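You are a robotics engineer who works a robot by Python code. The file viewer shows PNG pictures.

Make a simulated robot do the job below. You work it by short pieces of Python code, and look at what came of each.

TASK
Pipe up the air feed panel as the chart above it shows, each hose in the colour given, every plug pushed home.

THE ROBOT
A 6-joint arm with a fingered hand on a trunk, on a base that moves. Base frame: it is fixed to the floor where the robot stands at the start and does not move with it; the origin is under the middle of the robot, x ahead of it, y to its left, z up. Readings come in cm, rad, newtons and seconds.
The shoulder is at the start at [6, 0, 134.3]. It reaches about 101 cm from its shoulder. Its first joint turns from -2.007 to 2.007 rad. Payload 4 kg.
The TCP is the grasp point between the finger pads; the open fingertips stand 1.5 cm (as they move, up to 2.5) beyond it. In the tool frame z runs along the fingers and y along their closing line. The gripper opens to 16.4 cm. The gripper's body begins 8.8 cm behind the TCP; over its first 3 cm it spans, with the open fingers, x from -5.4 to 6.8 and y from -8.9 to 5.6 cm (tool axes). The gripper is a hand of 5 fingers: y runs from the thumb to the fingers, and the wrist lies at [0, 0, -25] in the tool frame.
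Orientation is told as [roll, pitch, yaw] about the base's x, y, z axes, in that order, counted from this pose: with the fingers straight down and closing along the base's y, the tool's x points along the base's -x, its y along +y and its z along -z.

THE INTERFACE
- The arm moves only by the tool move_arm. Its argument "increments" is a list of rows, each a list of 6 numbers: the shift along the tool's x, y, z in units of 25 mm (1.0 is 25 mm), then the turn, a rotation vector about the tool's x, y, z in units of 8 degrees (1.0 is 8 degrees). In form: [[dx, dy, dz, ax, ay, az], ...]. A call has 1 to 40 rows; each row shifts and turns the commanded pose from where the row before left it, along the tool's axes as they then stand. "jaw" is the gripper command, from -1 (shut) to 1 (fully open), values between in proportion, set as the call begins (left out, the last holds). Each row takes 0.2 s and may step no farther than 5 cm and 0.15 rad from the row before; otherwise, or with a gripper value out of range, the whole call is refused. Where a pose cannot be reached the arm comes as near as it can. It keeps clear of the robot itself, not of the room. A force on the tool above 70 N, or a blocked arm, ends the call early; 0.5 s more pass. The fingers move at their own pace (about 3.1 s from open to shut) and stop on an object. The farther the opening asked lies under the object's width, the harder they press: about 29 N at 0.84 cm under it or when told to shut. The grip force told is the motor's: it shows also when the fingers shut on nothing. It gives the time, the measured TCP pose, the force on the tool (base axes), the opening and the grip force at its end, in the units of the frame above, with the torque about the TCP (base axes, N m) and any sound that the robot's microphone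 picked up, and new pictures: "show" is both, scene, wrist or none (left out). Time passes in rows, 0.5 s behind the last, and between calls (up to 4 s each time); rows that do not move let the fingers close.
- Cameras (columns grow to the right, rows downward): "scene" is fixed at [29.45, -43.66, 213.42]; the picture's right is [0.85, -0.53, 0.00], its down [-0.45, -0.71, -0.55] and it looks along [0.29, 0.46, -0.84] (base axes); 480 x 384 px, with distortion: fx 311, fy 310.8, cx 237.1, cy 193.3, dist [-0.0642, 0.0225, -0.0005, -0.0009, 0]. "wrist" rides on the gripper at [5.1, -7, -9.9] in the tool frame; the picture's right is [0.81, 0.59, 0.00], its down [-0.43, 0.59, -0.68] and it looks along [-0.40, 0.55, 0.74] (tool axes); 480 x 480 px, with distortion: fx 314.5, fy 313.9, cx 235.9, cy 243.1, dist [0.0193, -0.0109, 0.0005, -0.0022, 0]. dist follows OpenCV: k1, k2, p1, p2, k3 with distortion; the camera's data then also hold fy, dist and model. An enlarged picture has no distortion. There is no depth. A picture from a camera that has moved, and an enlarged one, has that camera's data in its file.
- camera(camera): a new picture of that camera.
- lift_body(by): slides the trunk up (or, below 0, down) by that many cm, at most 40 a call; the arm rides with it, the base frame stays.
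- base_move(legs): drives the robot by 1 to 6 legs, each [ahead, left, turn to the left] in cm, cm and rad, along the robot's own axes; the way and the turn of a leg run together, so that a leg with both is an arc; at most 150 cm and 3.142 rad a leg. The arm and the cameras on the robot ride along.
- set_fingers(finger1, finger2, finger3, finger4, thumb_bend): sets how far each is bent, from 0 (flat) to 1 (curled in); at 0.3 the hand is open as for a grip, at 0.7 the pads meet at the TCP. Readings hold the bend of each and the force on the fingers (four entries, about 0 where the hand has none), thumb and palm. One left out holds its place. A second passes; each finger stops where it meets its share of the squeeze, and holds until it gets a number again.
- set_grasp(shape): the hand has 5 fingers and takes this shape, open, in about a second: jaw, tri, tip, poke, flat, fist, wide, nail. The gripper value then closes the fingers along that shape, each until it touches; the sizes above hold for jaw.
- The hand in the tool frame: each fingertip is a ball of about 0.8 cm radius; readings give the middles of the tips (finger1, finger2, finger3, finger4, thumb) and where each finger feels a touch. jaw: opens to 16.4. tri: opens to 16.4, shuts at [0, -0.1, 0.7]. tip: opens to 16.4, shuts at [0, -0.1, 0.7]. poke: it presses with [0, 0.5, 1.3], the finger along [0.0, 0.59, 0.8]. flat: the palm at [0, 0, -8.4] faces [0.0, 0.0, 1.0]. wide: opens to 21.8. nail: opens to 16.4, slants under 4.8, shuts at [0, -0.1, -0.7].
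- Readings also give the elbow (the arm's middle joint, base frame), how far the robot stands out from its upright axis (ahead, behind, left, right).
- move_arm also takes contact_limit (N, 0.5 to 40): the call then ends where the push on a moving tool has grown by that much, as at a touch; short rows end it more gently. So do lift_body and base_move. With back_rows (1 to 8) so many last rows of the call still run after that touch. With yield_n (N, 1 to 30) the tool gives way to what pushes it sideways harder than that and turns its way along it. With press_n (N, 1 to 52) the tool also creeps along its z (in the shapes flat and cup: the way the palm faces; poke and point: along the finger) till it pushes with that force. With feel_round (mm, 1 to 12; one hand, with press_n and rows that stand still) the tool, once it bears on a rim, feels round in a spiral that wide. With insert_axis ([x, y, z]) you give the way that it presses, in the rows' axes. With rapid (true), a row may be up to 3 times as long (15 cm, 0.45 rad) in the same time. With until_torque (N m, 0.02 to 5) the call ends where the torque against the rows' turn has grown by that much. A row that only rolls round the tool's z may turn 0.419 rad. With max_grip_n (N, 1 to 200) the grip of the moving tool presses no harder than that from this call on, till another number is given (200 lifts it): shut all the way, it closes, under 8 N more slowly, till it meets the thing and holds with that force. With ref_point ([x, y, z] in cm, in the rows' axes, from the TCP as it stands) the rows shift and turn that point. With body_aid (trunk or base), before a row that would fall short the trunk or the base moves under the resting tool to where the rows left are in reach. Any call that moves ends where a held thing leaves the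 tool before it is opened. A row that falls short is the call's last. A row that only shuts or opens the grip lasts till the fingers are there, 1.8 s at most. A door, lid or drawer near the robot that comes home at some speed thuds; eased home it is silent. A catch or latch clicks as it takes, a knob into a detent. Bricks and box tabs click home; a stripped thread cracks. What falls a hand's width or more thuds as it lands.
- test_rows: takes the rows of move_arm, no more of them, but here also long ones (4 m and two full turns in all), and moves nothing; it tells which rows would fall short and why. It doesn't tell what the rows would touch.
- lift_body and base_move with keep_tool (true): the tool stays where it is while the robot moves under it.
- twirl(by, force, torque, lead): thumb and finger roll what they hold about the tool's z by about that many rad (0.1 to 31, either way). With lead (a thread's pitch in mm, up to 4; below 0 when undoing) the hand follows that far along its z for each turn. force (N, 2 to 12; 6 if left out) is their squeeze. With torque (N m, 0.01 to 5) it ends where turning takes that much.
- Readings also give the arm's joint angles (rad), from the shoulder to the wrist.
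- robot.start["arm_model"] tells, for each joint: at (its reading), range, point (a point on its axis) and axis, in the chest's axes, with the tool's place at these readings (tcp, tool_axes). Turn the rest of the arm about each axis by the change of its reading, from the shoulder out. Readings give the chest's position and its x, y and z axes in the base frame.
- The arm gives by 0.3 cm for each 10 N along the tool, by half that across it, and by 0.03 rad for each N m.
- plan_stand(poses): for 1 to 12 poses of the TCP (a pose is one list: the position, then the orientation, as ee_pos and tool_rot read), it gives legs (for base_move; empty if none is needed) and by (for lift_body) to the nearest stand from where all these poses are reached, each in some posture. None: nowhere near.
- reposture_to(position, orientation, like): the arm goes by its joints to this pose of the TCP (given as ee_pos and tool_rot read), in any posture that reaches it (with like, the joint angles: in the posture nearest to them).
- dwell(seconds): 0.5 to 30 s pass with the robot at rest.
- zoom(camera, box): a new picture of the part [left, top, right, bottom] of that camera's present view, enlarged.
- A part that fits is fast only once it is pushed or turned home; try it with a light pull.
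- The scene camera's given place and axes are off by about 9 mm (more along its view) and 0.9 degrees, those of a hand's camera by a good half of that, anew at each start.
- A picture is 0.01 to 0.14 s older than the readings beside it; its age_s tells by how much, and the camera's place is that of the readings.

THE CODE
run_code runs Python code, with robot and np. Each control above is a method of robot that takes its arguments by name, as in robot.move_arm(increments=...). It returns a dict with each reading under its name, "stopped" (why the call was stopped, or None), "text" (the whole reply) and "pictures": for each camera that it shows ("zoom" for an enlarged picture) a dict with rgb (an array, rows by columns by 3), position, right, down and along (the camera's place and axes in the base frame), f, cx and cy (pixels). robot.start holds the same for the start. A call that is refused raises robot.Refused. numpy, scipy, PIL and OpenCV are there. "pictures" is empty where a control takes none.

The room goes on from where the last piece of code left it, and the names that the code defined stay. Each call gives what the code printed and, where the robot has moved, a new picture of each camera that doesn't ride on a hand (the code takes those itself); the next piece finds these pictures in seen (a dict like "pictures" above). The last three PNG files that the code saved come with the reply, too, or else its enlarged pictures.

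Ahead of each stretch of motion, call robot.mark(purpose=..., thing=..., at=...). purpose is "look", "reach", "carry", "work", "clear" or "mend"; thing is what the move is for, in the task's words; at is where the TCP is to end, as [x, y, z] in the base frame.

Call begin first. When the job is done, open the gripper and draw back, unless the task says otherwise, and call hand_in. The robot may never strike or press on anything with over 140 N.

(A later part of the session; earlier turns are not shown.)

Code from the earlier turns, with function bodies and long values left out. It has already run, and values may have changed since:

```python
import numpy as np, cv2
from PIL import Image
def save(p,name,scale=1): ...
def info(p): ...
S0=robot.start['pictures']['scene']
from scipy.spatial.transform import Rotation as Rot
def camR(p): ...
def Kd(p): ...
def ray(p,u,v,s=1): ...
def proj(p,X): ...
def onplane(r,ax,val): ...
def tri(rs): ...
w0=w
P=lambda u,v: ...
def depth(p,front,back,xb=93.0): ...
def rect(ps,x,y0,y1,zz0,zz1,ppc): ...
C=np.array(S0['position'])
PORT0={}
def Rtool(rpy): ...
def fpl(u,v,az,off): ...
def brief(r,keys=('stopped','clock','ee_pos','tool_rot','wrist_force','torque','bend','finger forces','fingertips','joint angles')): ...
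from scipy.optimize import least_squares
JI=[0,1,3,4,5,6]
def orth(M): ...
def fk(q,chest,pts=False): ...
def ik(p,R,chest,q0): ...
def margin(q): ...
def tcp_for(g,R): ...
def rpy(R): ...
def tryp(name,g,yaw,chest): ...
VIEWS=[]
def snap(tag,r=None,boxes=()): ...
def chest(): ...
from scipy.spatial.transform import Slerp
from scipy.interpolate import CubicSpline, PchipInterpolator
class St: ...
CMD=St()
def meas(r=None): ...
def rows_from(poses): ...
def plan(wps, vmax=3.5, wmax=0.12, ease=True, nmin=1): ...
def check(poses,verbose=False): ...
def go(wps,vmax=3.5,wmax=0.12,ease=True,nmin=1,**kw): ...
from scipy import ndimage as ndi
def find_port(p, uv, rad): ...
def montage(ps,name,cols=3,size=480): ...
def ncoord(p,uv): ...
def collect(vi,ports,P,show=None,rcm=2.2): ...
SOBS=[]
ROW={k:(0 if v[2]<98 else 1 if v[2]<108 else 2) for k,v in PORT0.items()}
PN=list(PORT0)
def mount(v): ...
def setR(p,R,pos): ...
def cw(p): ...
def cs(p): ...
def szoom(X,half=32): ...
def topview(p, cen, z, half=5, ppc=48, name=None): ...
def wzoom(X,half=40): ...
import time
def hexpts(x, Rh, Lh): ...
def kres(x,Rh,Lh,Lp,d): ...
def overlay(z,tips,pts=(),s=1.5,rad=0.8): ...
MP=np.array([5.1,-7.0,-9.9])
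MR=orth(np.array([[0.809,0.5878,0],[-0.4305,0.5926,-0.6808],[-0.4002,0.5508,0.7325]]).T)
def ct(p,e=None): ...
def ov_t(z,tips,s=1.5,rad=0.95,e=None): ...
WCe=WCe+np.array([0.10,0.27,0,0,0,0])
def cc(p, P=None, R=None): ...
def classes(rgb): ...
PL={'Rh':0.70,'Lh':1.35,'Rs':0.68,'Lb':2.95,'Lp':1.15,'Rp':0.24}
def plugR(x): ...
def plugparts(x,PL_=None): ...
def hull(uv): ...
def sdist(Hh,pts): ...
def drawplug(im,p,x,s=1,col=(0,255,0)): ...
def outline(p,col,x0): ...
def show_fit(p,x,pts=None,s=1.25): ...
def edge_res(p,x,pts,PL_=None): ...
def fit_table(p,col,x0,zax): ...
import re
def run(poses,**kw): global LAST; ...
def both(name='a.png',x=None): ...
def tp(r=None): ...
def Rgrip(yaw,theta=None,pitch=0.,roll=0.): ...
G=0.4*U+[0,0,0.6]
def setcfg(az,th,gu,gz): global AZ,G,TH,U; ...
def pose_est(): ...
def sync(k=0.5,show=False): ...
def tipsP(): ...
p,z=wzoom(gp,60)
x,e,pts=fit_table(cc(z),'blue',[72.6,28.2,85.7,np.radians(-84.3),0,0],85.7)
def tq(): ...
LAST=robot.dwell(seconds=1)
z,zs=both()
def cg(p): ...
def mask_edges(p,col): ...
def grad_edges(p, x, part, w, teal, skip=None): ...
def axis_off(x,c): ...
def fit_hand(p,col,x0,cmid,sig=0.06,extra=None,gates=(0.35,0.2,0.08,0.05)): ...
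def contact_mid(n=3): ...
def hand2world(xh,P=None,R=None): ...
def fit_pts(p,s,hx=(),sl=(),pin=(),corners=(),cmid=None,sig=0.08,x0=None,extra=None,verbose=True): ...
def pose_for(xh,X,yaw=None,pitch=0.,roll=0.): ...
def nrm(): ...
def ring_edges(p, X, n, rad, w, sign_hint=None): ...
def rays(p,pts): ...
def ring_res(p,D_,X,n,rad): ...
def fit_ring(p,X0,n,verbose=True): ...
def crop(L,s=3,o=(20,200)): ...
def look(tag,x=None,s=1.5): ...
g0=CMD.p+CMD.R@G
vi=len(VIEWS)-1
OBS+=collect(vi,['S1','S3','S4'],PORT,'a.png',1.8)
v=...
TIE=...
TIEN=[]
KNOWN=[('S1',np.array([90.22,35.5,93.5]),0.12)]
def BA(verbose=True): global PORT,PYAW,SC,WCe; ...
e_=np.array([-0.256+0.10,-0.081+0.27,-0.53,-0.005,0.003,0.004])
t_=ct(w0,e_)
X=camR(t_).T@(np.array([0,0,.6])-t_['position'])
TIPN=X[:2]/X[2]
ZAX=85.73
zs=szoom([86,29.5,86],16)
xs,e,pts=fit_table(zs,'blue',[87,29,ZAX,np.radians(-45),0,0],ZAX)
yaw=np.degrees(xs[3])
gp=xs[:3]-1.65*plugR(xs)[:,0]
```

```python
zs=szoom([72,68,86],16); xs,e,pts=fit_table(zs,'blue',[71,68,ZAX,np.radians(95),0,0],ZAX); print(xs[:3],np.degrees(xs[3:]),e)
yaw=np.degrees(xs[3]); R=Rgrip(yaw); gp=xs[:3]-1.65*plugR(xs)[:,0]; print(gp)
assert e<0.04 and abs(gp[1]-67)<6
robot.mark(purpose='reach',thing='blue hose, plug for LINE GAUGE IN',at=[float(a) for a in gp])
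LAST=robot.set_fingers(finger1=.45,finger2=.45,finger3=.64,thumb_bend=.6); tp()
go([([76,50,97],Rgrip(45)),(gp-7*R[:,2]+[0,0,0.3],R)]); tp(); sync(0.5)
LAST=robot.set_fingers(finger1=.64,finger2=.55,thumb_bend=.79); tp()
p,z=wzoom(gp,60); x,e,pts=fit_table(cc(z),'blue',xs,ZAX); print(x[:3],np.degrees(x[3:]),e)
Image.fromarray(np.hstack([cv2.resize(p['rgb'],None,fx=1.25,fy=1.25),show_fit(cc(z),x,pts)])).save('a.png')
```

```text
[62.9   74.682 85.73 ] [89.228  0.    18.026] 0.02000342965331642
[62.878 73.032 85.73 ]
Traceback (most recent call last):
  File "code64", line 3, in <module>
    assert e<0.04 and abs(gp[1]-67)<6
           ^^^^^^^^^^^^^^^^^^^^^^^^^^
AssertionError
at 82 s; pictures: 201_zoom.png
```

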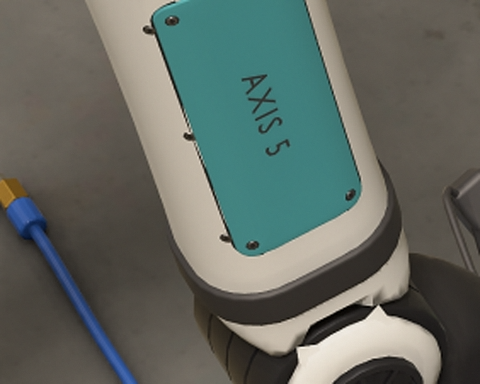

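```python
yaw=92; R=Rgrip(yaw); gp=np.array([72.3,66,ZAX])
robot.mark(purpose='reach',thing='blue hose, plug for LINE GAUGE IN',at=[float(a) for a in gp])
LAST=robot.set_fingers(finger1=.45,finger2=.45,finger3=.64,thumb_bend=.6); tp()
go([([76,50,97],Rgrip(45)),(gp-8*R[:,2]+[0,0,0.3],R)]); tp(); sync(0.5)
LAST=robot.set_fingers(finger1=.64,finger2=.55,thumb_bend=.79); tp()
p,z=wzoom(gp,90); x,e,pts=fit_table(cc(z),'blue',np.r_[gp+[0,1.6,0],np.radians(yaw),0,0],ZAX); print(x[:3],np.degrees(x[3:]),e)
Image.fromarray(np.hstack([cv2.resize(p['rgb'],None,fx=1.25,fy=1.25),show_fit(cc(z),x,pts)])).save('a.png')
```

```text
f1 r3.14 s-0.02 z-1.49 b0.66 F0.0 | f2 r3.19 s0.09 z-1.62 b0.66 F0.0 | f3 r1.99 s0.08 z0.66 b0.64 F0.1 | f4 r-2.10 s-0.04 z-4.65 b1.00 F0.0 | th r2.57 s-0.03 z0.56 b0.61 F0.0
rows 21 margin 43 deg, max dq 0.18, min|q5| 21, end q [ -16.   79.   74. -117.  -35.   85.]
t 88.3 g [72.47  61.83  92.654] dp [ 0.02   0.068 -0.157] dr [-0.3  -0.08 -0.14] F [-0.1, 0.1, -0.3]
f1 r6.14 s-0.09 z0.59 b0.45 F0.1 | f2 r6.00 s0.01 z0.64 b0.45 F0.1 | f3 r1.99 s0.08 z0.66 b0.64 F0.0 | f4 r-2.10 s-0.04 z-4.65 b1.00 F0.0 | th r2.88 s-0.04 z0.71 b0.61 F0.0
f1 r2.94 s-0.11 z0.90 b0.59 F0.0 | f2 r3.88 s-0.03 z0.61 b0.55 F0.1 | f3 r1.99 s0.08 z0.66 b0.64 F0.0 | f4 r-2.10 s-0.04 z-4.65 b1.00 F0.0 | th r-0.73 s0.01 z-0.49 b0.78 F0.0
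[70.901 64.981 85.73 ] [100.873   0.     10.227] 0.5768465299170633
at 90 s; pictures: scene, a.png
```

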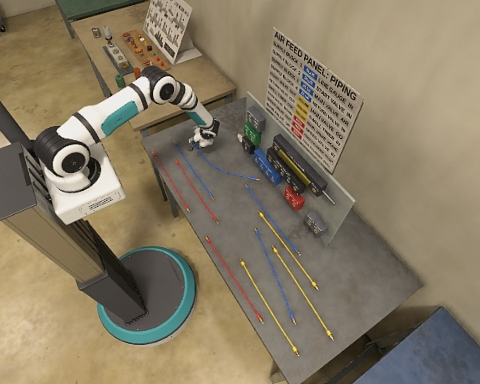

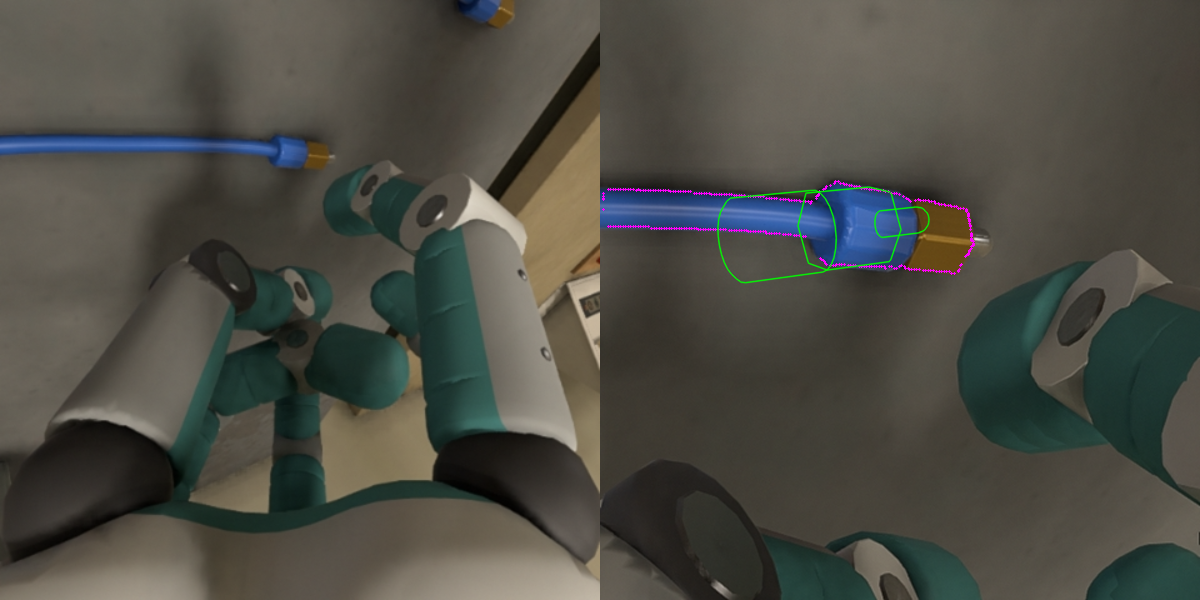

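```python
def fit_table(p,col,x0,zax,verbose=False):
    x0=np.array(x0,float);pts,m,teal=mask_edges(p,col);ppc=p['f']/((x0[:3]-p['position'])@p['along'])
    dt=ndi.distance_transform_edt(m);lab,n=ndi.label(dt>0.5*ppc)
    if n==0: lab,n=ndi.label(dt>0.8*dt.max())
    cs_=np.array(ndi.center_of_mass(dt,lab,range(1,n+1)))[:,::-1];mid=proj(p,x0[:3]-plugR(x0)[:,0]*1.5)[0]
    cen=cs_[np.argmin(np.linalg.norm(cs_-mid,axis=1))];c=onplane(ray(p,*cen),2,zax)
    full=lambda y:np.array([y[0],y[1],zax,y[2],x0[4],y[3]])
    pts=pts[np.linalg.norm(pts-cen,axis=1)<2.4*ppc];best=None
    def hose_free(x,P_):
        r_=proj(p,x[:3]-plugR(x)[:,0]*PL['Lb'])[0];h_=proj(p,x[:3]-plugR(x)[:,0]*(PL['Lb']+1))[0]-r_;h_/=np.linalg.norm(h_);d=P_-r_
        return ~((d@h_>-0.2*ppc)&(np.abs(d@[-h_[1],h_[0]])<0.48*ppc))
    for r0 in (0,.35,.7):
      for dy in (0,-.25,.25):
        y=np.r_[0,0,x0[3]+dy,r0];y[:2]=(c+plugR(full(y))[:,0]*1.6)[:2]
        for gate,loss in ((0.6,'soft_l1'),(0.25,'soft_l1'),(0.1,'cauchy')):
            use=pts[hose_free(full(y),pts)&(np.abs(edge_res(p,full(y),pts))<gate)];use=use[::max(1,len(use)//120)]
            if len(use)<8: break
            s=least_squares(lambda y:edge_res(p,full(y),use)/0.02,y,loss=loss,max_nfev=15);y=s.x
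        sc=np.exp(-(edge_res(p,full(y),pts)/max(0.025,0.7/ppc))**2).sum()
        if best is None or sc>best[0]: best=(sc,y.copy(),use)
        if dy==0 and sc>0.55*len(pts): break
    x=full(best[1]);return x,np.median(np.abs(edge_res(p,x,best[2]))),best[2]
t0=time.time(); x,e,pts=fit_table(cc(z),'blue',np.r_[gp+[0,1.6,0],np.radians(yaw),0,0],ZAX); print(x[:3],np.degrees(x[3:]),e,time.time()-t0)
LAST=robot.dwell(seconds=0.5); tp(); p=robot.camera(camera='wrist')['pictures']['wrist']
Image.fromarray(np.hstack([cv2.resize(p['rgb'],None,fx=1.25,fy=1.25),show_fit(cc(z),x,pts)])).save('a.png')
```

```text
[71.053 66.762 85.73 ] [88.708  0.     9.863] 0.009707018975377927 0.758976936340332
f1 r2.10 s0.05 z0.68 b0.64 F0.0 | f2 r3.88 s-0.03 z0.61 b0.55 F0.0 | f3 r1.99 s0.08 z0.66 b0.64 F0.0 | f4 r-2.10 s-0.04 z-4.65 b1.00 F0.1 | th r-0.73 s0.01 z-0.49 b0.78 F0.0
at 90 s; pictures: scene, a.png
```

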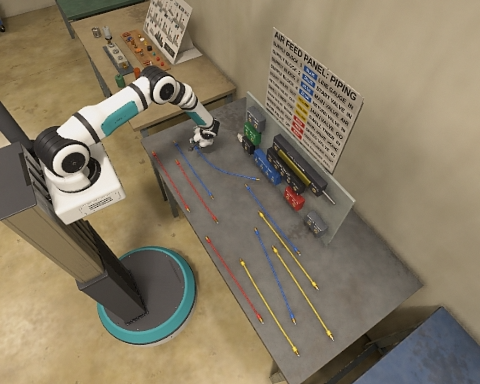

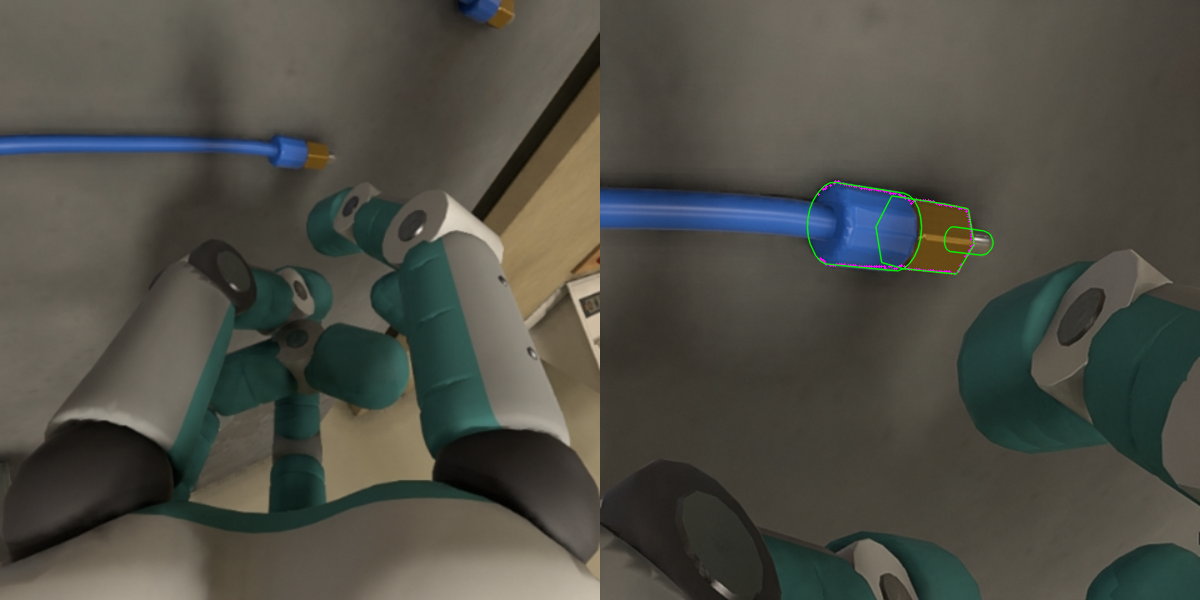

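```python
setcfg(54.,42,0.37,0.6)
PAIR=(0,2)
def tipsP():
    Rg=Rgrip(0);t=np.array(LAST['fingertips']);return ((t-G)@Rg.T).round(2)
def touches():
    m=re.search(r'touch: (.*)',LAST['text'])
    return eval(m.group(1).replace('-,','None,').replace('-]','None]')) if m else [None]*5
def tq():
    T=tipsP();tt=touches();Rg=Rgrip(0)
    for i,n in enumerate(('f1','f2','f3','f4','th')):
        print('  %s'%n,T[i],'b',LAST['bend'][i],'F',LAST['finger forces'][i],'' if tt[i] is None else 'at %s'%(Rg@(np.array(tt[i])-G)).round(2))
LAST=robot.set_fingers(thumb_bend=.84)
R=Rgrip(np.degrees(x[3])); gp=x[:3]-1.87*plugR(x)[:,0]
go([([gp[0],gp[1],87.2],R)],vmax=2.5); sync(0.5,True)
go([([gp[0],gp[1],86.0],R)],vmax=0.3,ease=False,contact_limit=2.5); sync(0.4,True); tq()
z,zs=both()
```

```text
rows 5 margin 41 deg, max dq 0.10, min|q5| 36, end q [-16.  91.  66. -99. -40.  71.]
t 92.4 g [70.961 64.866 87.151] dp [-0.045 -0.026 -0.048] dr [-0.03  0.33  0.29] F [-0.5, 0.6, -0.2]
est-cmd [-0.045 -0.026 -0.048] [ 0.097 -0.069  0.068] [0.016 0.026 0.236]
rows 5 margin 41 deg, max dq 0.01, min|q5| 40, end q [ -16.   93.   64. -100.  -40.   72.]
t 93.9 g [70.851 64.976 85.911] dp [-0.155  0.084 -0.088] dr [-0.03  0.33  0.29] F [-0.8, 0.2, 0.4]
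est-cmd [-0.155  0.084 -0.088] [-0.043  0.091  0.088] [0.043 0.119 0.278]
  f1 [0.32 1.89 0.06] b 0.64 F 0.0 
  f2 [2.61 0.03 2.34] b 0.55 F 0.0 
  f3 [ 0.17 -1.91  0.07] b 0.64 F 0.0 
  f4 [-2.54  1.22  4.89] b 1.0 F 0.0 
  th [-0.69 -0.88  1.84] b 0.87 F 0.0
at 94 s; pictures: scene, a.png
```

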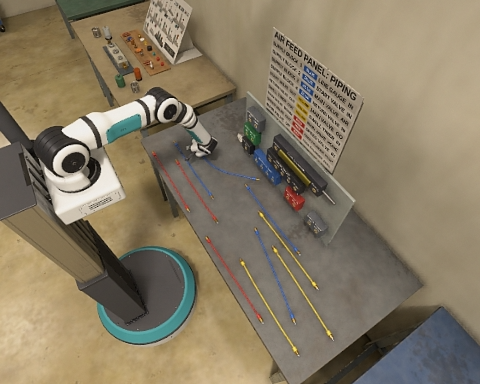

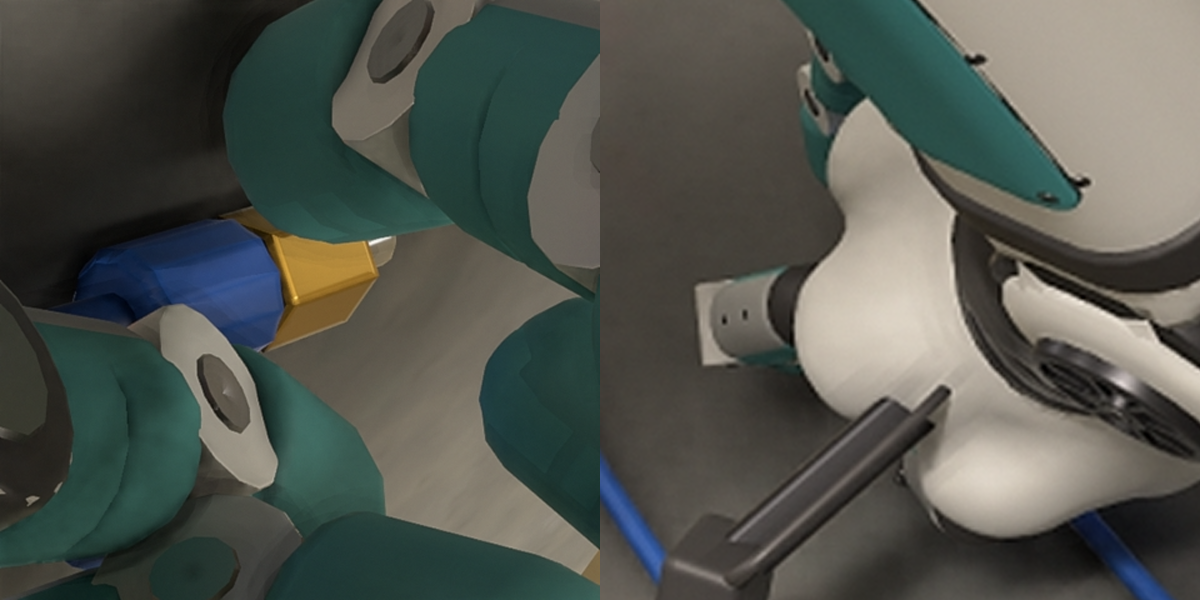

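```python
x2,e,pts=fit_table(cc(z),'blue',x,ZAX); Rw=CMD.R@Rgrip(0).T; print('hex front rel G',Rw.T@(x2[:3]-CMD.p-CMD.R@G),np.degrees(x2[3]-x[3]),e)
LAST=robot.set_fingers(finger1=.69,finger3=.69); tq()
z,zs=both()
```

```text
hex front rel G [ 1.658  0.135 -0.27 ] -1.4692322430014146 0.007929687570052198
  f1 [ 0.19  1.19 -0.18] b 0.66 F 7.6 at [ 0.22  0.81 -0.51]
  f2 [2.61 0.03 2.34] b 0.55 F 0.0 
  f3 [ 0.21 -1.21 -0.32] b 0.67 F 7.9 at [ 0.22 -0.96 -0.7 ]
  f4 [-2.54  1.22  4.89] b 1.0 F 0.1 
  th [-0.69 -0.85  1.93] b 0.88 F 0.0
at 95 s; pictures: scene, a.png
```

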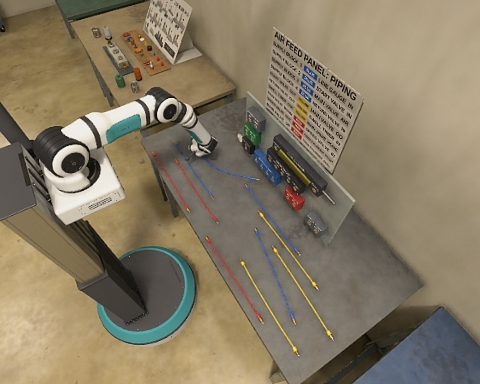

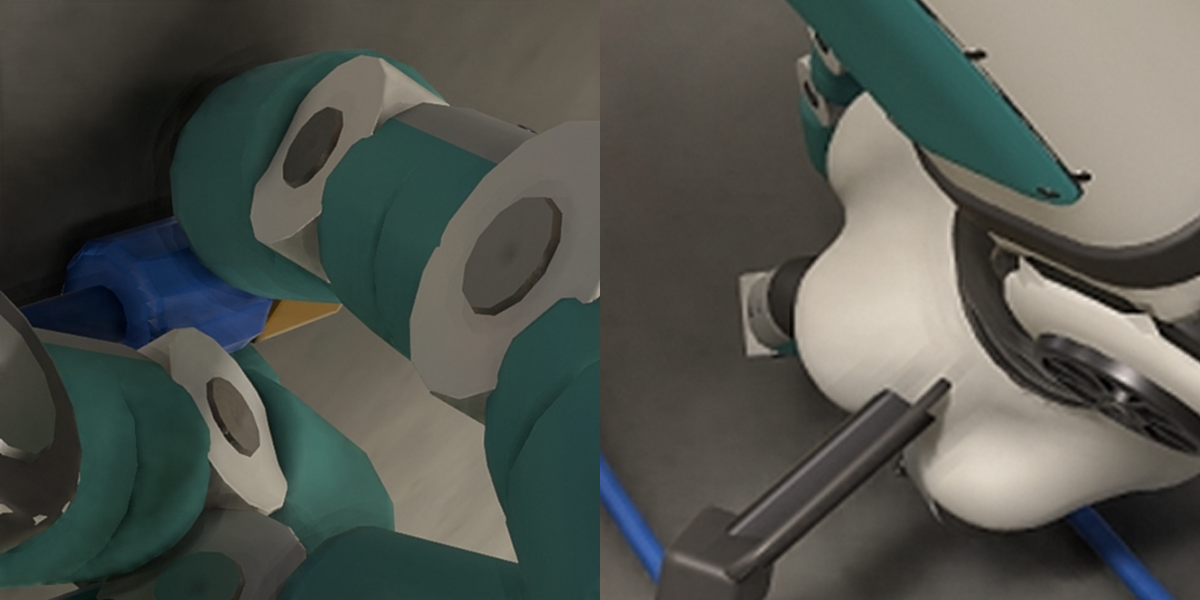

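```python
robot.mark(purpose='carry',thing='blue hose plug to LINE GAUGE IN',at=[88.3,45,93.6])
g0=CMD.p+CMD.R@G
go([(g0+[0,0,1.5],CMD.R)],vmax=0.5,ease=False); tq()
if not LAST['stopped'] and min(LAST['finger forces'][0],LAST['finger forces'][2])>2:
    go([(g0+[-3,3,8],CMD.R)],vmax=2); tq()
z,zs=both()
```

```text
rows 3 margin 41 deg, max dq 0.02, min|q5| 40, end q [ -16.   90.   67. -100.  -40.   72.]
t 96.2 g [70.963 65.046 87.432] dp [-0.006  0.119 -0.068] dr [0.01 0.18 0.13] F [0.0, 0.8, -0.8]
  > touch: [[1.14, -0.19, 0.93], -, [-0.16, 0.89, 0.37], -, -]
  f1 [ 0.29  1.54 -0.03] b 0.65 F 6.4 at [ 0.33  1.03 -0.15]
  f2 [2.61 0.03 2.34] b 0.55 F 0.0 
  f3 [ 0.18 -0.85  0.04] b 0.69 F 8.6 at [ 0.04 -0.65  0.34]
  f4 [-2.54  1.22  4.89] b 1.0 F 0.0 
  th [-0.65 -0.85  1.98] b 0.85 F 0.0 
rows 6 margin 41 deg, max dq 0.06, min|q5| 38, end q [-20.  78.  82. -92. -38.  67.]
t 97.8 g [67.863 68.076 93.682] dp [-0.106  0.149 -0.318] dr [0.01 0.18 0.13] F [-0.1, 0.4, -0.7]
  > touch: [[1.03, -0.23, 0.9], -, [-0.12, 0.78, 0.54], -, -]
  f1 [ 0.29  1.54 -0.03] b 0.66 F 7.2 at [ 0.24  0.97 -0.19]
  f2 [2.61 0.03 2.34] b 0.55 F 0.0 
  f3 [ 0.18 -0.85  0.04] b 0.69 F 9.1 at [ 0.1  -0.56  0.17]
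  f4 [-2.54  1.22  4.89] b 1.0 F 0.0 
  th [-0.65 -0.85  1.98] b 0.86 F 0.0
at 98 s; pictures: scene, a.png
```

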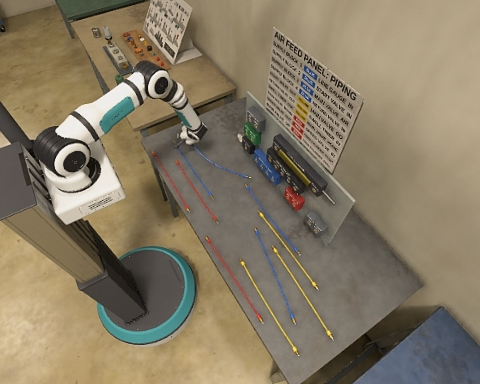

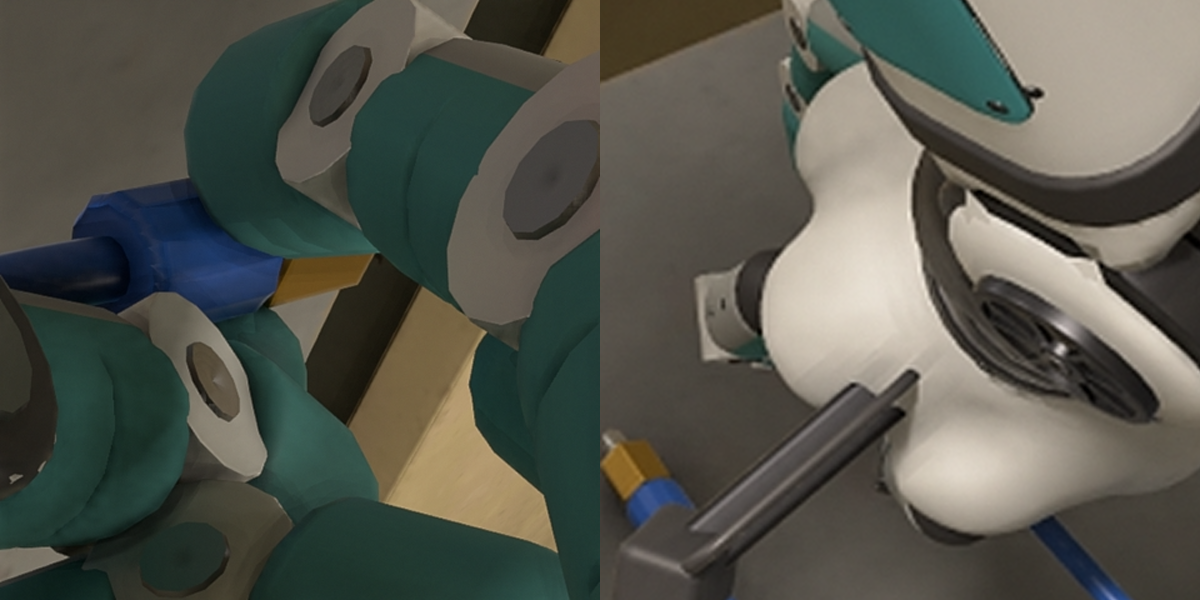

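```python
robot.mark(purpose='mend',thing='blue hose plug (set down to grip anew)',at=[69,66,86.1])
go([([69,66.5,87.3],CMD.R)],vmax=2.5); sync(0.6)
go([([69,66.5,86.1],CMD.R)],vmax=0.4,ease=False,contact_limit=3)
LAST=robot.set_fingers(finger1=.62,finger3=.62); tq()
R=CMD.R.copy(); g0=CMD.p+CMD.R@G
setcfg(-90.,32,0.37,0.6)
def tryq(name,g,R,ch,q0):
    q,e=ik(tcp_for(g,R),R,np.array(ch,float),q0); print(name,np.degrees(q[JI]).round(0),'err %.2f marg %.0f'%(e,np.degrees(margin(q)))); return q
for ch in ([12,32,145.8],[12,50,145.8]):
    print(ch)
    q=tryq('pick +y',[69,66.5,86],Rgrip(89),ch,[-.3,1.5,0,1.2,-1.9,-.6,-2.6])
    for th in (60,80):
        for roll in (-30,-15,0,15,30): tryq('GAUGE th%d roll%d'%(th,roll),PORT['GAUGE']-[1.8,0,0],Rgrip(0,th,roll=roll),ch,[-.2,1.4,0,1.5,0,-.8,-2.9])
```

```text
rows 5 margin 42 deg, max dq 0.06, min|q5| 38, end q [-18.  89.  70. -95. -39.  68.]
t 99.2 g [68.901 66.536 87.261] dp [-0.095  0.036 -0.038] dr [-0.04  0.2   0.27] F [0.0, 0.4, -0.3]
  > touch: [[1.04, -0.25, 0.9], -, [-0.12, 0.85, 0.44], -, -]
rows 3 margin 42 deg, max dq 0.01, min|q5| 39, end q [-19.  91.  68. -95. -39.  68.]
t 100.2 g [68.972 66.526 86.201] dp [-0.025  0.026  0.102] dr [-0.08  0.23  0.23] F [1.0, 0.2, 0.2]
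  > touch: [[1.03, -0.2, 0.91], -, [-0.13, 0.87, 0.63], -, -]
  f1 [0.34 2.26 0.15] b 0.62 F 0.1 
  f2 [2.61 0.03 2.34] b 0.55 F 0.0 
  f3 [ 0.27 -2.22  0.2 ] b 0.62 F 0.0 
  f4 [-2.54  1.22  4.89] b 1.0 F 0.1 
  th [-0.65 -0.85  1.98] b 0.86 F 0.1 
[12, 32, 145.8]
pick +y [ -22.   88.   69. -106.  -30. -134.] err 0.00 marg 38
GAUGE th60 roll-30 [ -22.   91.   71.   46.  -51. -228.] err 0.00 marg -56
GAUGE th60 roll-15 [ -19.   88.   75.   34.  -47. -208.] err 0.00 marg -36
GAUGE th60 roll0 [ -15.   87.   78.   19.  -46. -186.] err 0.00 marg -14
GAUGE th60 roll15 [ -12.   87.   79.    4.  -47. -164.] err 0.00 marg 8
GAUGE th60 roll30 [  -8.   89.   78.   -9.  -51. -144.] err 0.00 marg 28
GAUGE th80 roll-30 [ -19.  101.   65.   25.  -68. -217.] err 0.00 marg -45
GAUGE th80 roll-15 [ -17.  100.   67.   21.  -68. -200.] err 0.00 marg -28
GAUGE th80 roll0 [ -16.  100.   68.   17.  -68. -184.] err 0.00 marg -12
GAUGE th80 roll15 [ -15.  100.   68.   13.  -68. -168.] err 0.00 marg 4
GAUGE th80 roll30 [ -14.  100.   68.    9.  -69. -152.] err 0.00 marg 12
[12, 50, 145.8]
pick +y [  -3.   85.   78. -112.  -35. -150.] err 0.00 marg 22
GAUGE th60 roll-30 [  -2.   88.   79.   20.  -52. -219.] err 0.00 marg -47
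GAUGE th60 roll-15 [   2.   86.   81.    8.  -49. -199.] err 0.00 marg -27
GAUGE th60 roll0 [   6.   86.   81.   -7.  -47. -178.] err 0.00 marg -6
GAUGE th60 roll15 [  10.   87.   80.  -21.  -48. -157.] err 0.00 marg 15
GAUGE th60 roll30 [  13.   89.   76.  -34.  -52. -137.] err 0.00 marg 29
GAUGE th80 roll-30 [   4.   99.   70.    1.  -71. -211.] err 0.00 marg -39
GAUGE th80 roll-15 [   5.   99.   71.   -2.  -70. -195.] err 0.00 marg -23
GAUGE th80 roll0 [   6.   99.   71.   -6.  -70. -179.] err 0.00 marg -7
GAUGE th80 roll15 [   8.   99.   71.  -11.  -70. -163.] err 0.00 marg 9
GAUGE th80 roll30 [   9.  100.   69.  -14.  -71. -147.] err 0.00 marg 10
at 101 s; pictures: scene
```

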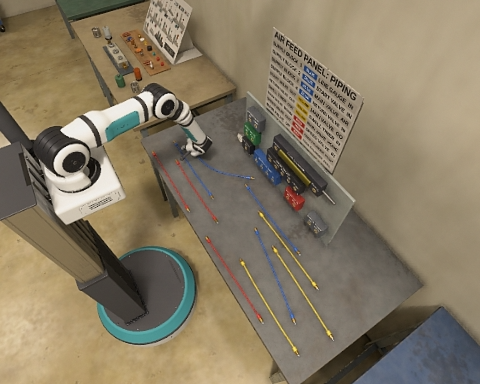

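```python
setcfg(-18.,32,0.37,0.6)
R=Rgrip(89); gp=np.array([69.2,66.3,ZAX]); g0=CMD.p+CMD.R@G
robot.mark(purpose='reach',thing='blue hose, plug for LINE GAUGE IN',at=[69.2,66.3,86])
wp=[(g0+[0,0,3],CMD.R),(gp-7*R[:,2],R)]
go(wp)
if LAST['stopped']: go(wp[1:])
sync(0.6)
LAST=robot.set_grasp(shape='poke'); tp()
LAST=robot.set_fingers(finger2=.5,thumb_bend=.635); tp()
p,z=wzoom(gp,80); x,e,pts=fit_table(cc(z),'blue',np.r_[gp+[0,1.6,0],np.radians(89),0,0],ZAX); print(x[:3],np.degrees(x[3:]),e)
Image.fromarray(np.hstack([cv2.resize(p['rgb'],None,fx=1.25,fy=1.25),show_fit(cc(z),x,pts)])).save('a.png')
```

```text
rows 14 margin 23 deg, max dq 0.14, min|q5| 31, end q [ -18.   78.   81. -106.  -31.  149.]
t 104.3 g [69.131 62.683 91.77 ] dp [-0.004  0.091  0.101] dr [ 0.21  0.09 -0.07] F [-0.3, 0.0, -0.4]
f1 r2.56 s0.04 z-3.21 b0.76 F0.0 | f2 r2.72 s-0.04 z-3.02 b0.75 F0.0 | f3 r2.59 s0.02 z-3.15 b0.76 F0.0 | f4 r2.62 s-0.01 z-3.19 b0.76 F0.0 | th r0.03 s0.03 z0.56 b0.83 F0.1
f1 r2.74 s-0.04 z-3.17 b0.76 F0.0 | f2 r2.52 s0.00 z-1.72 b0.71 F0.0 | f3 r2.72 s-0.03 z-3.22 b0.75 F0.1 | f4 r2.53 s-0.03 z-3.10 b0.75 F0.0 | th r2.97 s-0.00 z1.03 b0.34 F0.0
[68.731 68.439 85.73 ] [88.224  0.    55.068] 0.007652746663876277
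at 106 s; pictures: scene, a.png
```

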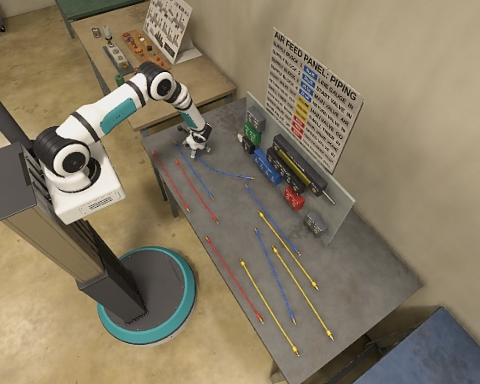

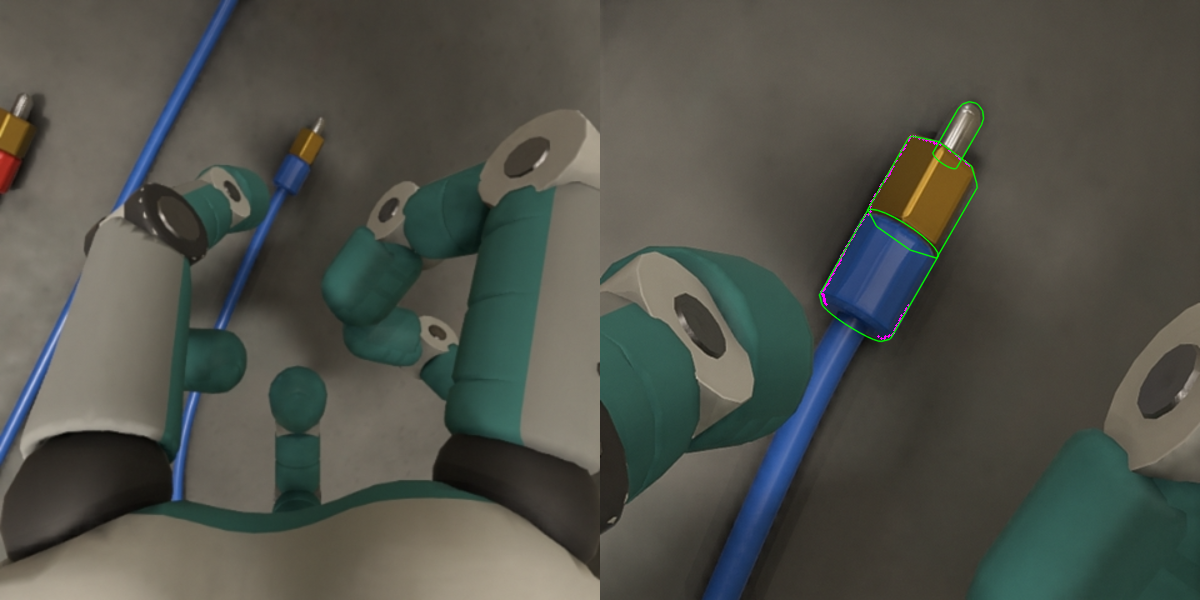

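```python
LAST=robot.set_fingers(finger2=.64); tp()
R=Rgrip(np.degrees(x[3])); gp=x[:3]-1.8*plugR(x)[:,0]+[-0.04,0,0]
go([([gp[0],gp[1],87.2],R)],vmax=2.5); sync(0.5); tp()
go([([gp[0],gp[1],86.03],R)],vmax=0.3,ease=False,contact_limit=2.5); sync(0.4); tq()
def relplug(z,col,x):
    x2,e,pts=fit_table(cc(z),col,x,ZAX); Rw=CMD.R@Rgrip(0).T; d=Rw.T@(x2[:3]-CMD.p-CMD.R@G); print('hex front rel G',d,'dyaw',np.degrees(x2[3]-x[3]).round(1),'e',e); return x2,d,pts
p,z=wzoom(gp+plugR(x)[:,0]*.7,60); x2,d,pts=relplug(z,'blue',x); Image.fromarray(show_fit(cc(z),x2,pts)).save('a.png')
```

```text
f1 r2.74 s-0.04 z-3.17 b0.76 F0.0 | f2 r0.83 s-0.11 z-0.89 b0.75 F0.1 | f3 r2.72 s-0.03 z-3.22 b0.75 F0.0 | f4 r2.53 s-0.03 z-3.10 b0.75 F0.1 | th r2.03 s0.03 z0.53 b0.64 F0.0
rows 5 margin 20 deg, max dq 0.05, min|q5| 30, end q [ -22.   85.   73. -104.  -30.  152.]
t 109.3 g [68.569 66.562 87.048] dp [-0.065 -0.078 -0.153] dr [ 0.08  0.36 -0.15] F [-0.7, -0.2, 0.0]
f1 r2.74 s-0.04 z-3.17 b0.76 F0.1 | f2 r2.04 s-0.03 z0.62 b0.64 F0.0 | f3 r2.72 s-0.03 z-3.22 b0.75 F0.1 | f4 r2.53 s-0.03 z-3.10 b0.75 F0.0 | th r2.03 s0.03 z0.53 b0.64 F0.0
rows 4 margin 20 deg, max dq 0.01, min|q5| 30, end q [ -22.   87.   71. -104.  -30.  152.]
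t 110.4 g [68.569 66.502 86.138] dp [-0.065 -0.138  0.107] dr [ 0.08  0.36 -0.15] F [0.0, 0.0, -0.2]
  f1 [0.01 0.04 4.45] b 0.76 F 0.0 
  f2 [ 0.25 -1.93  0.13] b 0.64 F 0.0 
  f3 [-4.19 -1.63  1.89] b 0.75 F 0.1 
  f4 [-4.03  1.46  1.84] b 0.75 F 0.1 
  th [0.21 1.92 0.21] b 0.64 F 0.1 
hex front rel G [ 1.959  0.051 -0.326] dyaw 0.9 e 0.010853524024013744
at 110 s; pictures: scene, a.png
```

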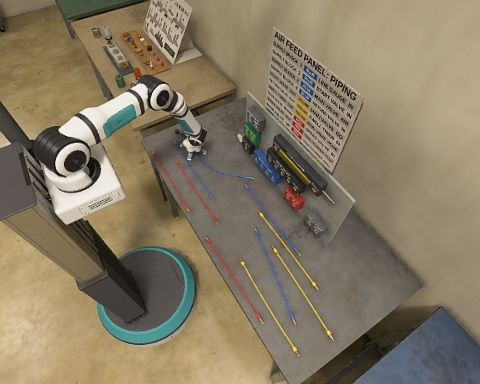

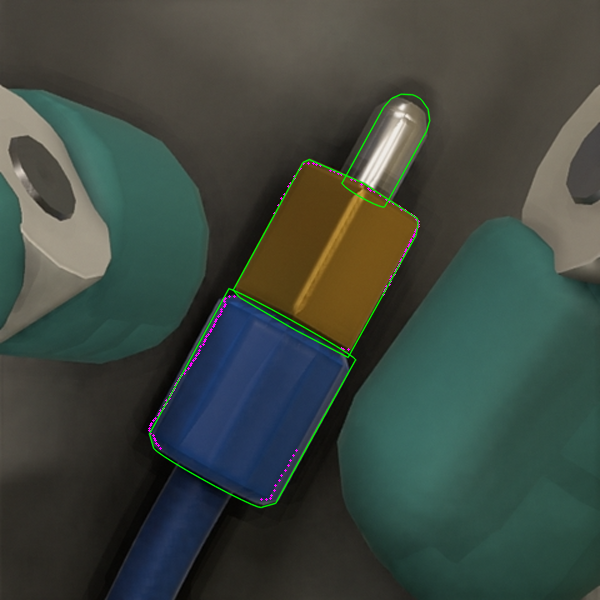

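```python
LAST=robot.set_fingers(finger2=.695,thumb_bend=.675); tq()
robot.mark(purpose='carry',thing='blue hose plug to LINE GAUGE IN',at=[88.3,45,93.6])
g0=CMD.p+CMD.R@G
go([(g0+[0,0,1.5],CMD.R)],vmax=0.5,ease=False); tq()
def hz(name='a.png',x=None,box=(185,120,305,240),s=1.25):
    z=robot.zoom(camera='wrist',box=list(box))['pictures']['zoom'];im=show_fit(cg(z),x,None,s) if x is not None else cv2.resize(z['rgb'],None,fx=s,fy=s,interpolation=cv2.INTER_CUBIC)
    if name: Image.fromarray((255*(im/255.)**0.75).astype(np.uint8)).save(name)
    return z
z=hz()
```

```text
f1 [0.01 0.04 4.45] b 0.76 F 0.0 
  f2 [ 0.18 -1.15 -0.26] b 0.67 F 8.7 at [ 0.14 -0.66 -0.51]
  f3 [-4.19 -1.63  1.89] b 0.75 F 0.1 
  f4 [-4.03  1.46  1.84] b 0.75 F 0.0 
  th [-0.3   0.88  0.36] b 0.67 F 6.4 at [ 0.23  0.73 -0.36]
rows 3 margin 20 deg, max dq 0.02, min|q5| 30, end q [ -22.   85.   73. -104.  -30.  151.]
STOP stopped in row 3: the held thing left the tool; the commanded pose is now the measured one
t 112.6 g [68.518 66.621 86.987] dp [0. 0. 0.] dr [0. 0. 0.] F [-0.1, 0.4, 0.3]
  f1 [0.01 0.04 4.45] b 0.76 F 0.0 
  f2 [ 0.01 -0.97 -0.12] b 0.69 F 0.0 
  f3 [-4.19 -1.63  1.89] b 0.75 F 0.0 
  f4 [-4.03  1.46  1.84] b 0.75 F 0.0 
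  th [-0.11  1.03  0.06] b 0.69 F 0.0
at 113 s; pictures: scene, a.png
```

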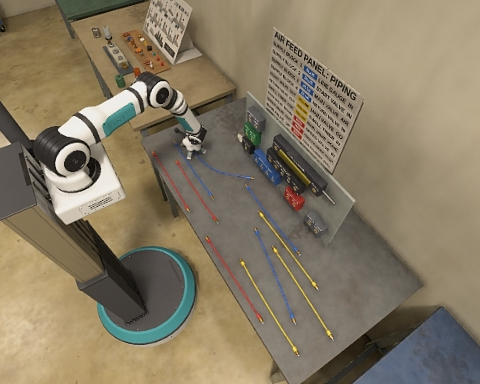

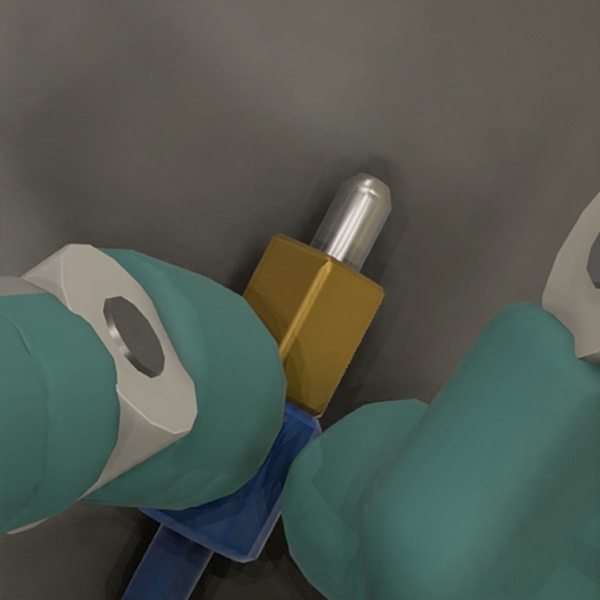

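```python
robot.mark(purpose='mend',thing='blue hose plug (grip with fingers 1 and 4)',at=[68.7,66.6,86])
def go_roll(wps,zturn,vmax=3.0,wmax=0.12,**kw):
    # like go, but takes the long way round the tool's z by zturn (rad) to keep the last joint in range
    g0=CMD.p+CMD.R@G;R0_=CMD.R.copy();g1,R1=wps[-1];n=int(np.ceil(abs(zturn)/0.135))+2
    Rm=R1@Rot.from_rotvec([0,0,-zturn]).as_matrix();S=Slerp([0,1],Rot.from_matrix([R0_,Rm]));poses=[]
    gs=[g0]+[np.array(g,float) for g,_ in wps];P=PchipInterpolator(np.linspace(0,1,len(gs)),np.array(gs))
    while True:
        wv=np.ones(n);wv[0]=wv[-1]=.35;wv[1]=wv[-2]=.75;ss=np.minimum(np.cumsum(wv)/wv.sum(),1);poses=[]
        for s_ in ss:
            R=S([s_]).as_matrix()[0]@Rot.from_rotvec([0,0,zturn*s_]).as_matrix();poses.append((P(s_)-R@G,R))
        rw=np.array(rows_from(poses))
        if np.linalg.norm(rw[:,:3],axis=1).max()*2.5<4.5 and np.linalg.norm(rw[:,3:],axis=1).max()*np.radians(8)<0.147: break
        n+=1
    if check(poses)<0.02: raise RuntimeError('joint margin')
    return run(poses,**kw)
LAST=robot.set_fingers(finger2=.62,thumb_bend=.62)
g0=CMD.p+CMD.R@G; R=CMD.R.copy(); go([(gp-7*R[:,2],R)]); sync(0.6)
LAST=robot.set_grasp(shape='poke')
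LAST=robot.set_fingers(finger1=.55,finger4=.55,thumb_bend=1); tp()
setcfg(-90.,32,0.37,0.6); R=Rgrip(89)
# pure roll rows about the tool's z
w=Rot.from_matrix(CMD.R.T@R).as_rotvec(); print(w); turn=w[2]-2*np.pi if w[2]>0 else w[2]
n=int(np.ceil(abs(turn)/0.41)); poses=[(CMD.p.copy(),CMD.R@Rot.from_rotvec([0,0,turn*(i+1)/n]).as_matrix()) for i in range(n)]
assert check(poses)>0.05; run(poses); tp(); sync(0.6)
p,z=wzoom(gp,80); x,e,pts=fit_table(cc(z),'blue',np.r_[gp+[0,1.6,0],np.radians(89),0,0],ZAX); print(x[:3],np.degrees(x[3:]),e)
Image.fromarray(np.hstack([cv2.resize(p['rgb'],None,fx=1.25,fy=1.25),show_fit(cc(z),x,pts)])).save('a.png')
```

```text
rows 2 margin 23 deg, max dq 0.09, min|q5| 30, end q [ -19.   77.   82. -104.  -31.  148.]
t 114.5 g [68.549 62.972 91.368] dp [-0.002  0.039 -0.299] dr [ 0.11 -0.04  0.  ] F [0.3, 0.2, 0.0]
f1 r1.80 s-0.10 z-1.87 b0.75 F0.0 | f2 r2.64 s-0.10 z-3.16 b0.76 F0.0 | f3 r2.72 s-0.03 z-3.22 b0.75 F0.0 | f4 r1.79 s-0.05 z-1.90 b0.75 F0.1 | th r-2.75 s0.00 z-4.00 b1.00 F0.0
[ 0.002 -0.002  1.241]
rows 13 margin 31 deg, max dq 0.39, min|q5| 31, end q [ -19.   78.   82. -104.  -31. -141.]
t 119.8 g [68.573 62.811 91.716] dp [ 0.031 -0.143  0.204] dr [-0.14 -0.32  0.14] F [1.3, 0.4, 0.5]
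f1 r3.96 s0.05 z0.70 b0.55 F0.0 | f2 r2.64 s-0.10 z-3.16 b0.76 F0.0 | f3 r2.72 s-0.03 z-3.22 b0.75 F0.1 | f4 r3.83 s0.01 z0.68 b0.55 F0.1 | th r-2.75 s0.00 z-4.00 b0.98 F0.0
[68.559 68.544 85.73 ] [90.29   0.     2.011] 0.009702423151338688
at 120 s; pictures: scene, a.png
```

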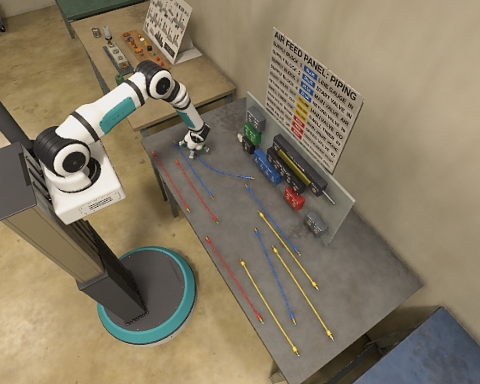

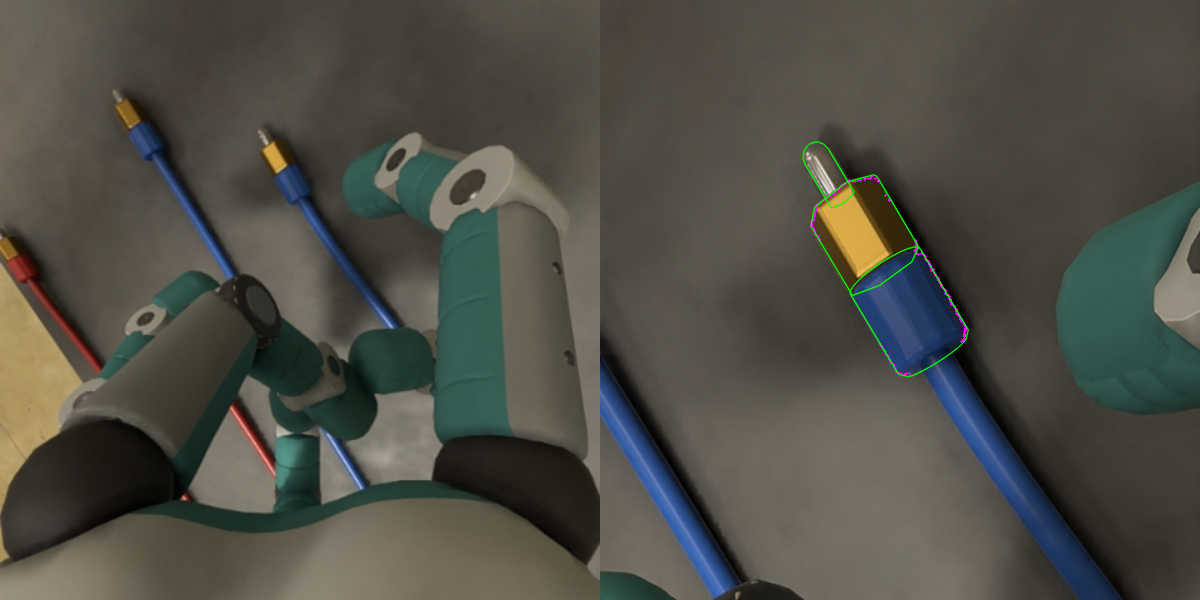

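```python
LAST=robot.set_fingers(finger1=.64,finger4=.64); tp()
R=Rgrip(np.degrees(x[3])); gp=x[:3]-1.7*plugR(x)[:,0]
go([([gp[0],gp[1],87.2],R)],vmax=2.5); sync(0.5); tp()
go([([gp[0],gp[1],85.97],R)],vmax=0.3,ease=False,contact_limit=2.5); sync(0.4); tq()
p,z=wzoom(gp+plugR(x)[:,0]*.7,60); x2,d,pts=relplug(z,'blue',x); Image.fromarray(show_fit(cc(z),x2,pts)).save('a.png')
```

```text
f1 r2.21 s0.03 z0.66 b0.63 F0.0 | f2 r2.64 s-0.10 z-3.16 b0.76 F0.0 | f3 r2.72 s-0.03 z-3.22 b0.75 F0.0 | f4 r2.09 s0.07 z0.72 b0.63 F0.0 | th r-2.75 s0.00 z-4.00 b1.00 F0.1
rows 5 margin 31 deg, max dq 0.06, min|q5| 31, end q [ -22.   86.   71. -106.  -31. -136.]
t 121.9 g [68.507 67.011 87.356] dp [-0.061  0.167  0.157] dr [-0.09 -0.12  0.03] F [-0.6, 0.0, 0.3]
f1 r1.99 s0.02 z0.70 b0.64 F0.0 | f2 r2.64 s-0.10 z-3.16 b0.76 F0.0 | f3 r2.72 s-0.03 z-3.22 b0.75 F0.1 | f4 r2.00 s-0.06 z0.71 b0.64 F0.0 | th r-2.75 s0.00 z-4.00 b1.00 F0.0
rows 5 margin 36 deg, max dq 0.02, min|q5| 31, end q [ -22.   88.   69. -107.  -31. -135.]
t 123.4 g [68.619 66.921 85.896] dp [ 0.049  0.077 -0.073] dr [-0.09 -0.06 -0.14] F [0.7, -0.3, -0.4]
  > touch: [-, -, -, [-1.82, -0.2, 1.54], -]
  f1 [ 0.25 -1.9   0.04] b 0.64 F 0.1 
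  f2 [-4.07 -1.63  1.89] b 0.76 F 0.0 
  f3 [-4.22  1.57  1.87] b 0.75 F 0.0 
  f4 [0.22 1.92 0.01] b 0.64 F 0.6 at [ 0.35  1.82 -0.89]
  th [-5.08 -0.    2.25] b 1.0 F 0.0 
hex front rel G [ 1.783 -0.004 -0.218] dyaw 0.1 e 0.008409200101835665
at 123 s; pictures: scene, a.png
```

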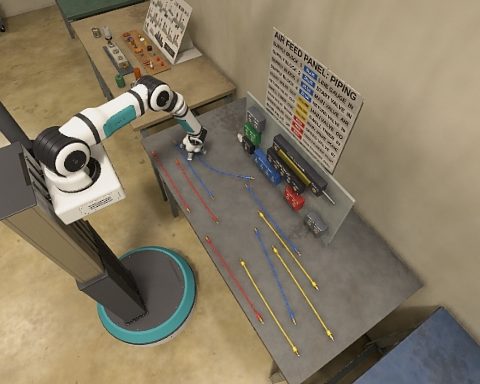

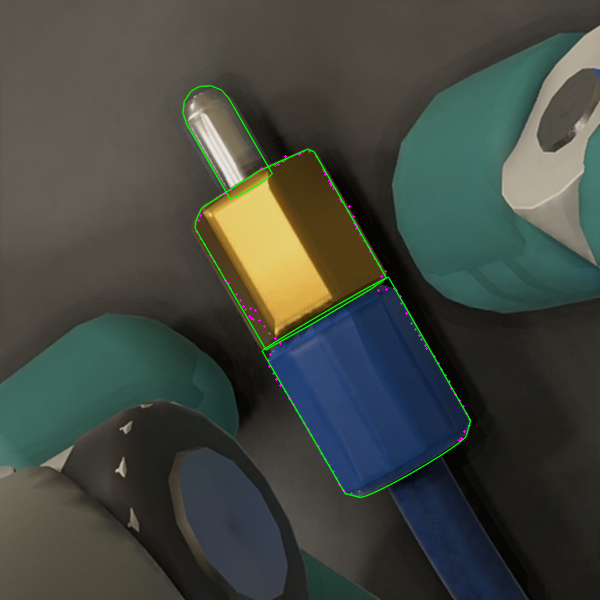

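```python
g0=CMD.p+CMD.R@G
go([(g0+[0,0,0.1],CMD.R)],ease=False)
LAST=robot.set_fingers(finger1=.69,finger4=.69); tq()
robot.mark(purpose='carry',thing='blue hose plug to LINE GAUGE IN',at=[88.3,45,93.6])
go([(g0+[0,0,1.5],CMD.R)],vmax=0.5,ease=False); tq()
if not LAST['stopped'] and min(LAST['finger forces'][0],LAST['finger forces'][3])>2:
    go([(g0+[0,0,8],CMD.R)],vmax=2); tq()
z=hz()
```

```text
rows 1 margin 37 deg, max dq 0.01, min|q5| 31, end q [ -22.   88.   69. -107.  -31. -135.]
t 124.1 g [68.559 66.981 86.006] dp [-0.031  0.122 -0.041] dr [-0.09 -0.17 -0.14] F [0.4, -0.4, 0.0]
  f1 [ 0.03 -1.23 -0.28] b 0.67 F 7.6 at [ 0.12 -0.55 -0.44]
  f2 [-4.07 -1.63  1.89] b 0.76 F 0.0 
  f3 [-4.22  1.57  1.87] b 0.75 F 0.0 
  f4 [ 0.17  1.17 -0.24] b 0.67 F 9.4 at [ 0.11  0.72 -0.48]
  th [-5.08 -0.    2.25] b 1.0 F 0.1 
rows 3 margin 37 deg, max dq 0.01, min|q5| 31, end q [ -22.   85.   72. -107.  -31. -135.]
t 126.4 g [68.599 66.851 87.486] dp [ 0.009 -0.008  0.039] dr [-0.09 -0.11 -0.14] F [-0.1, 0.4, 0.7]
  > touch: [[0.62, -0.64, 0.86], -, -, [-0.67, -0.69, 0.9], -]
  f1 [ 0.36 -1.21  0.13] b 0.67 F 5.2 at [ 0.37 -0.62 -0.08]
  f2 [-4.07 -1.63  1.89] b 0.76 F 0.0 
  f3 [-4.22  1.57  1.87] b 0.75 F 0.0 
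  f4 [0.26 1.37 0.02] b 0.67 F 5.2 at [ 0.43  0.67 -0.08]
  th [-5.08 -0.    2.25] b 1.0 F 0.1 
rows 6 margin 37 deg, max dq 0.04, min|q5| 31, end q [ -22.   75.   81. -107.  -31. -134.]
STOP stopped in row 3: the held thing left the tool; the commanded pose is now the measured one
t 127.3 g [68.729 66.831 88.106] dp [0. 0. 0.] dr [0. 0. 0.] F [-0.5, -0.2, -0.3]
  f1 [ 0.05 -0.83 -0.21] b 0.69 F 0.0 
  f2 [-4.07 -1.63  1.89] b 0.76 F 0.1 
  f3 [-4.22  1.57  1.87] b 0.75 F 0.0 
  f4 [-0.08  0.98 -0.05] b 0.7 F 0.0 
  th [-5.08 -0.    2.25] b 1.0 F 0.0
at 127 s; pictures: scene, a.png
```

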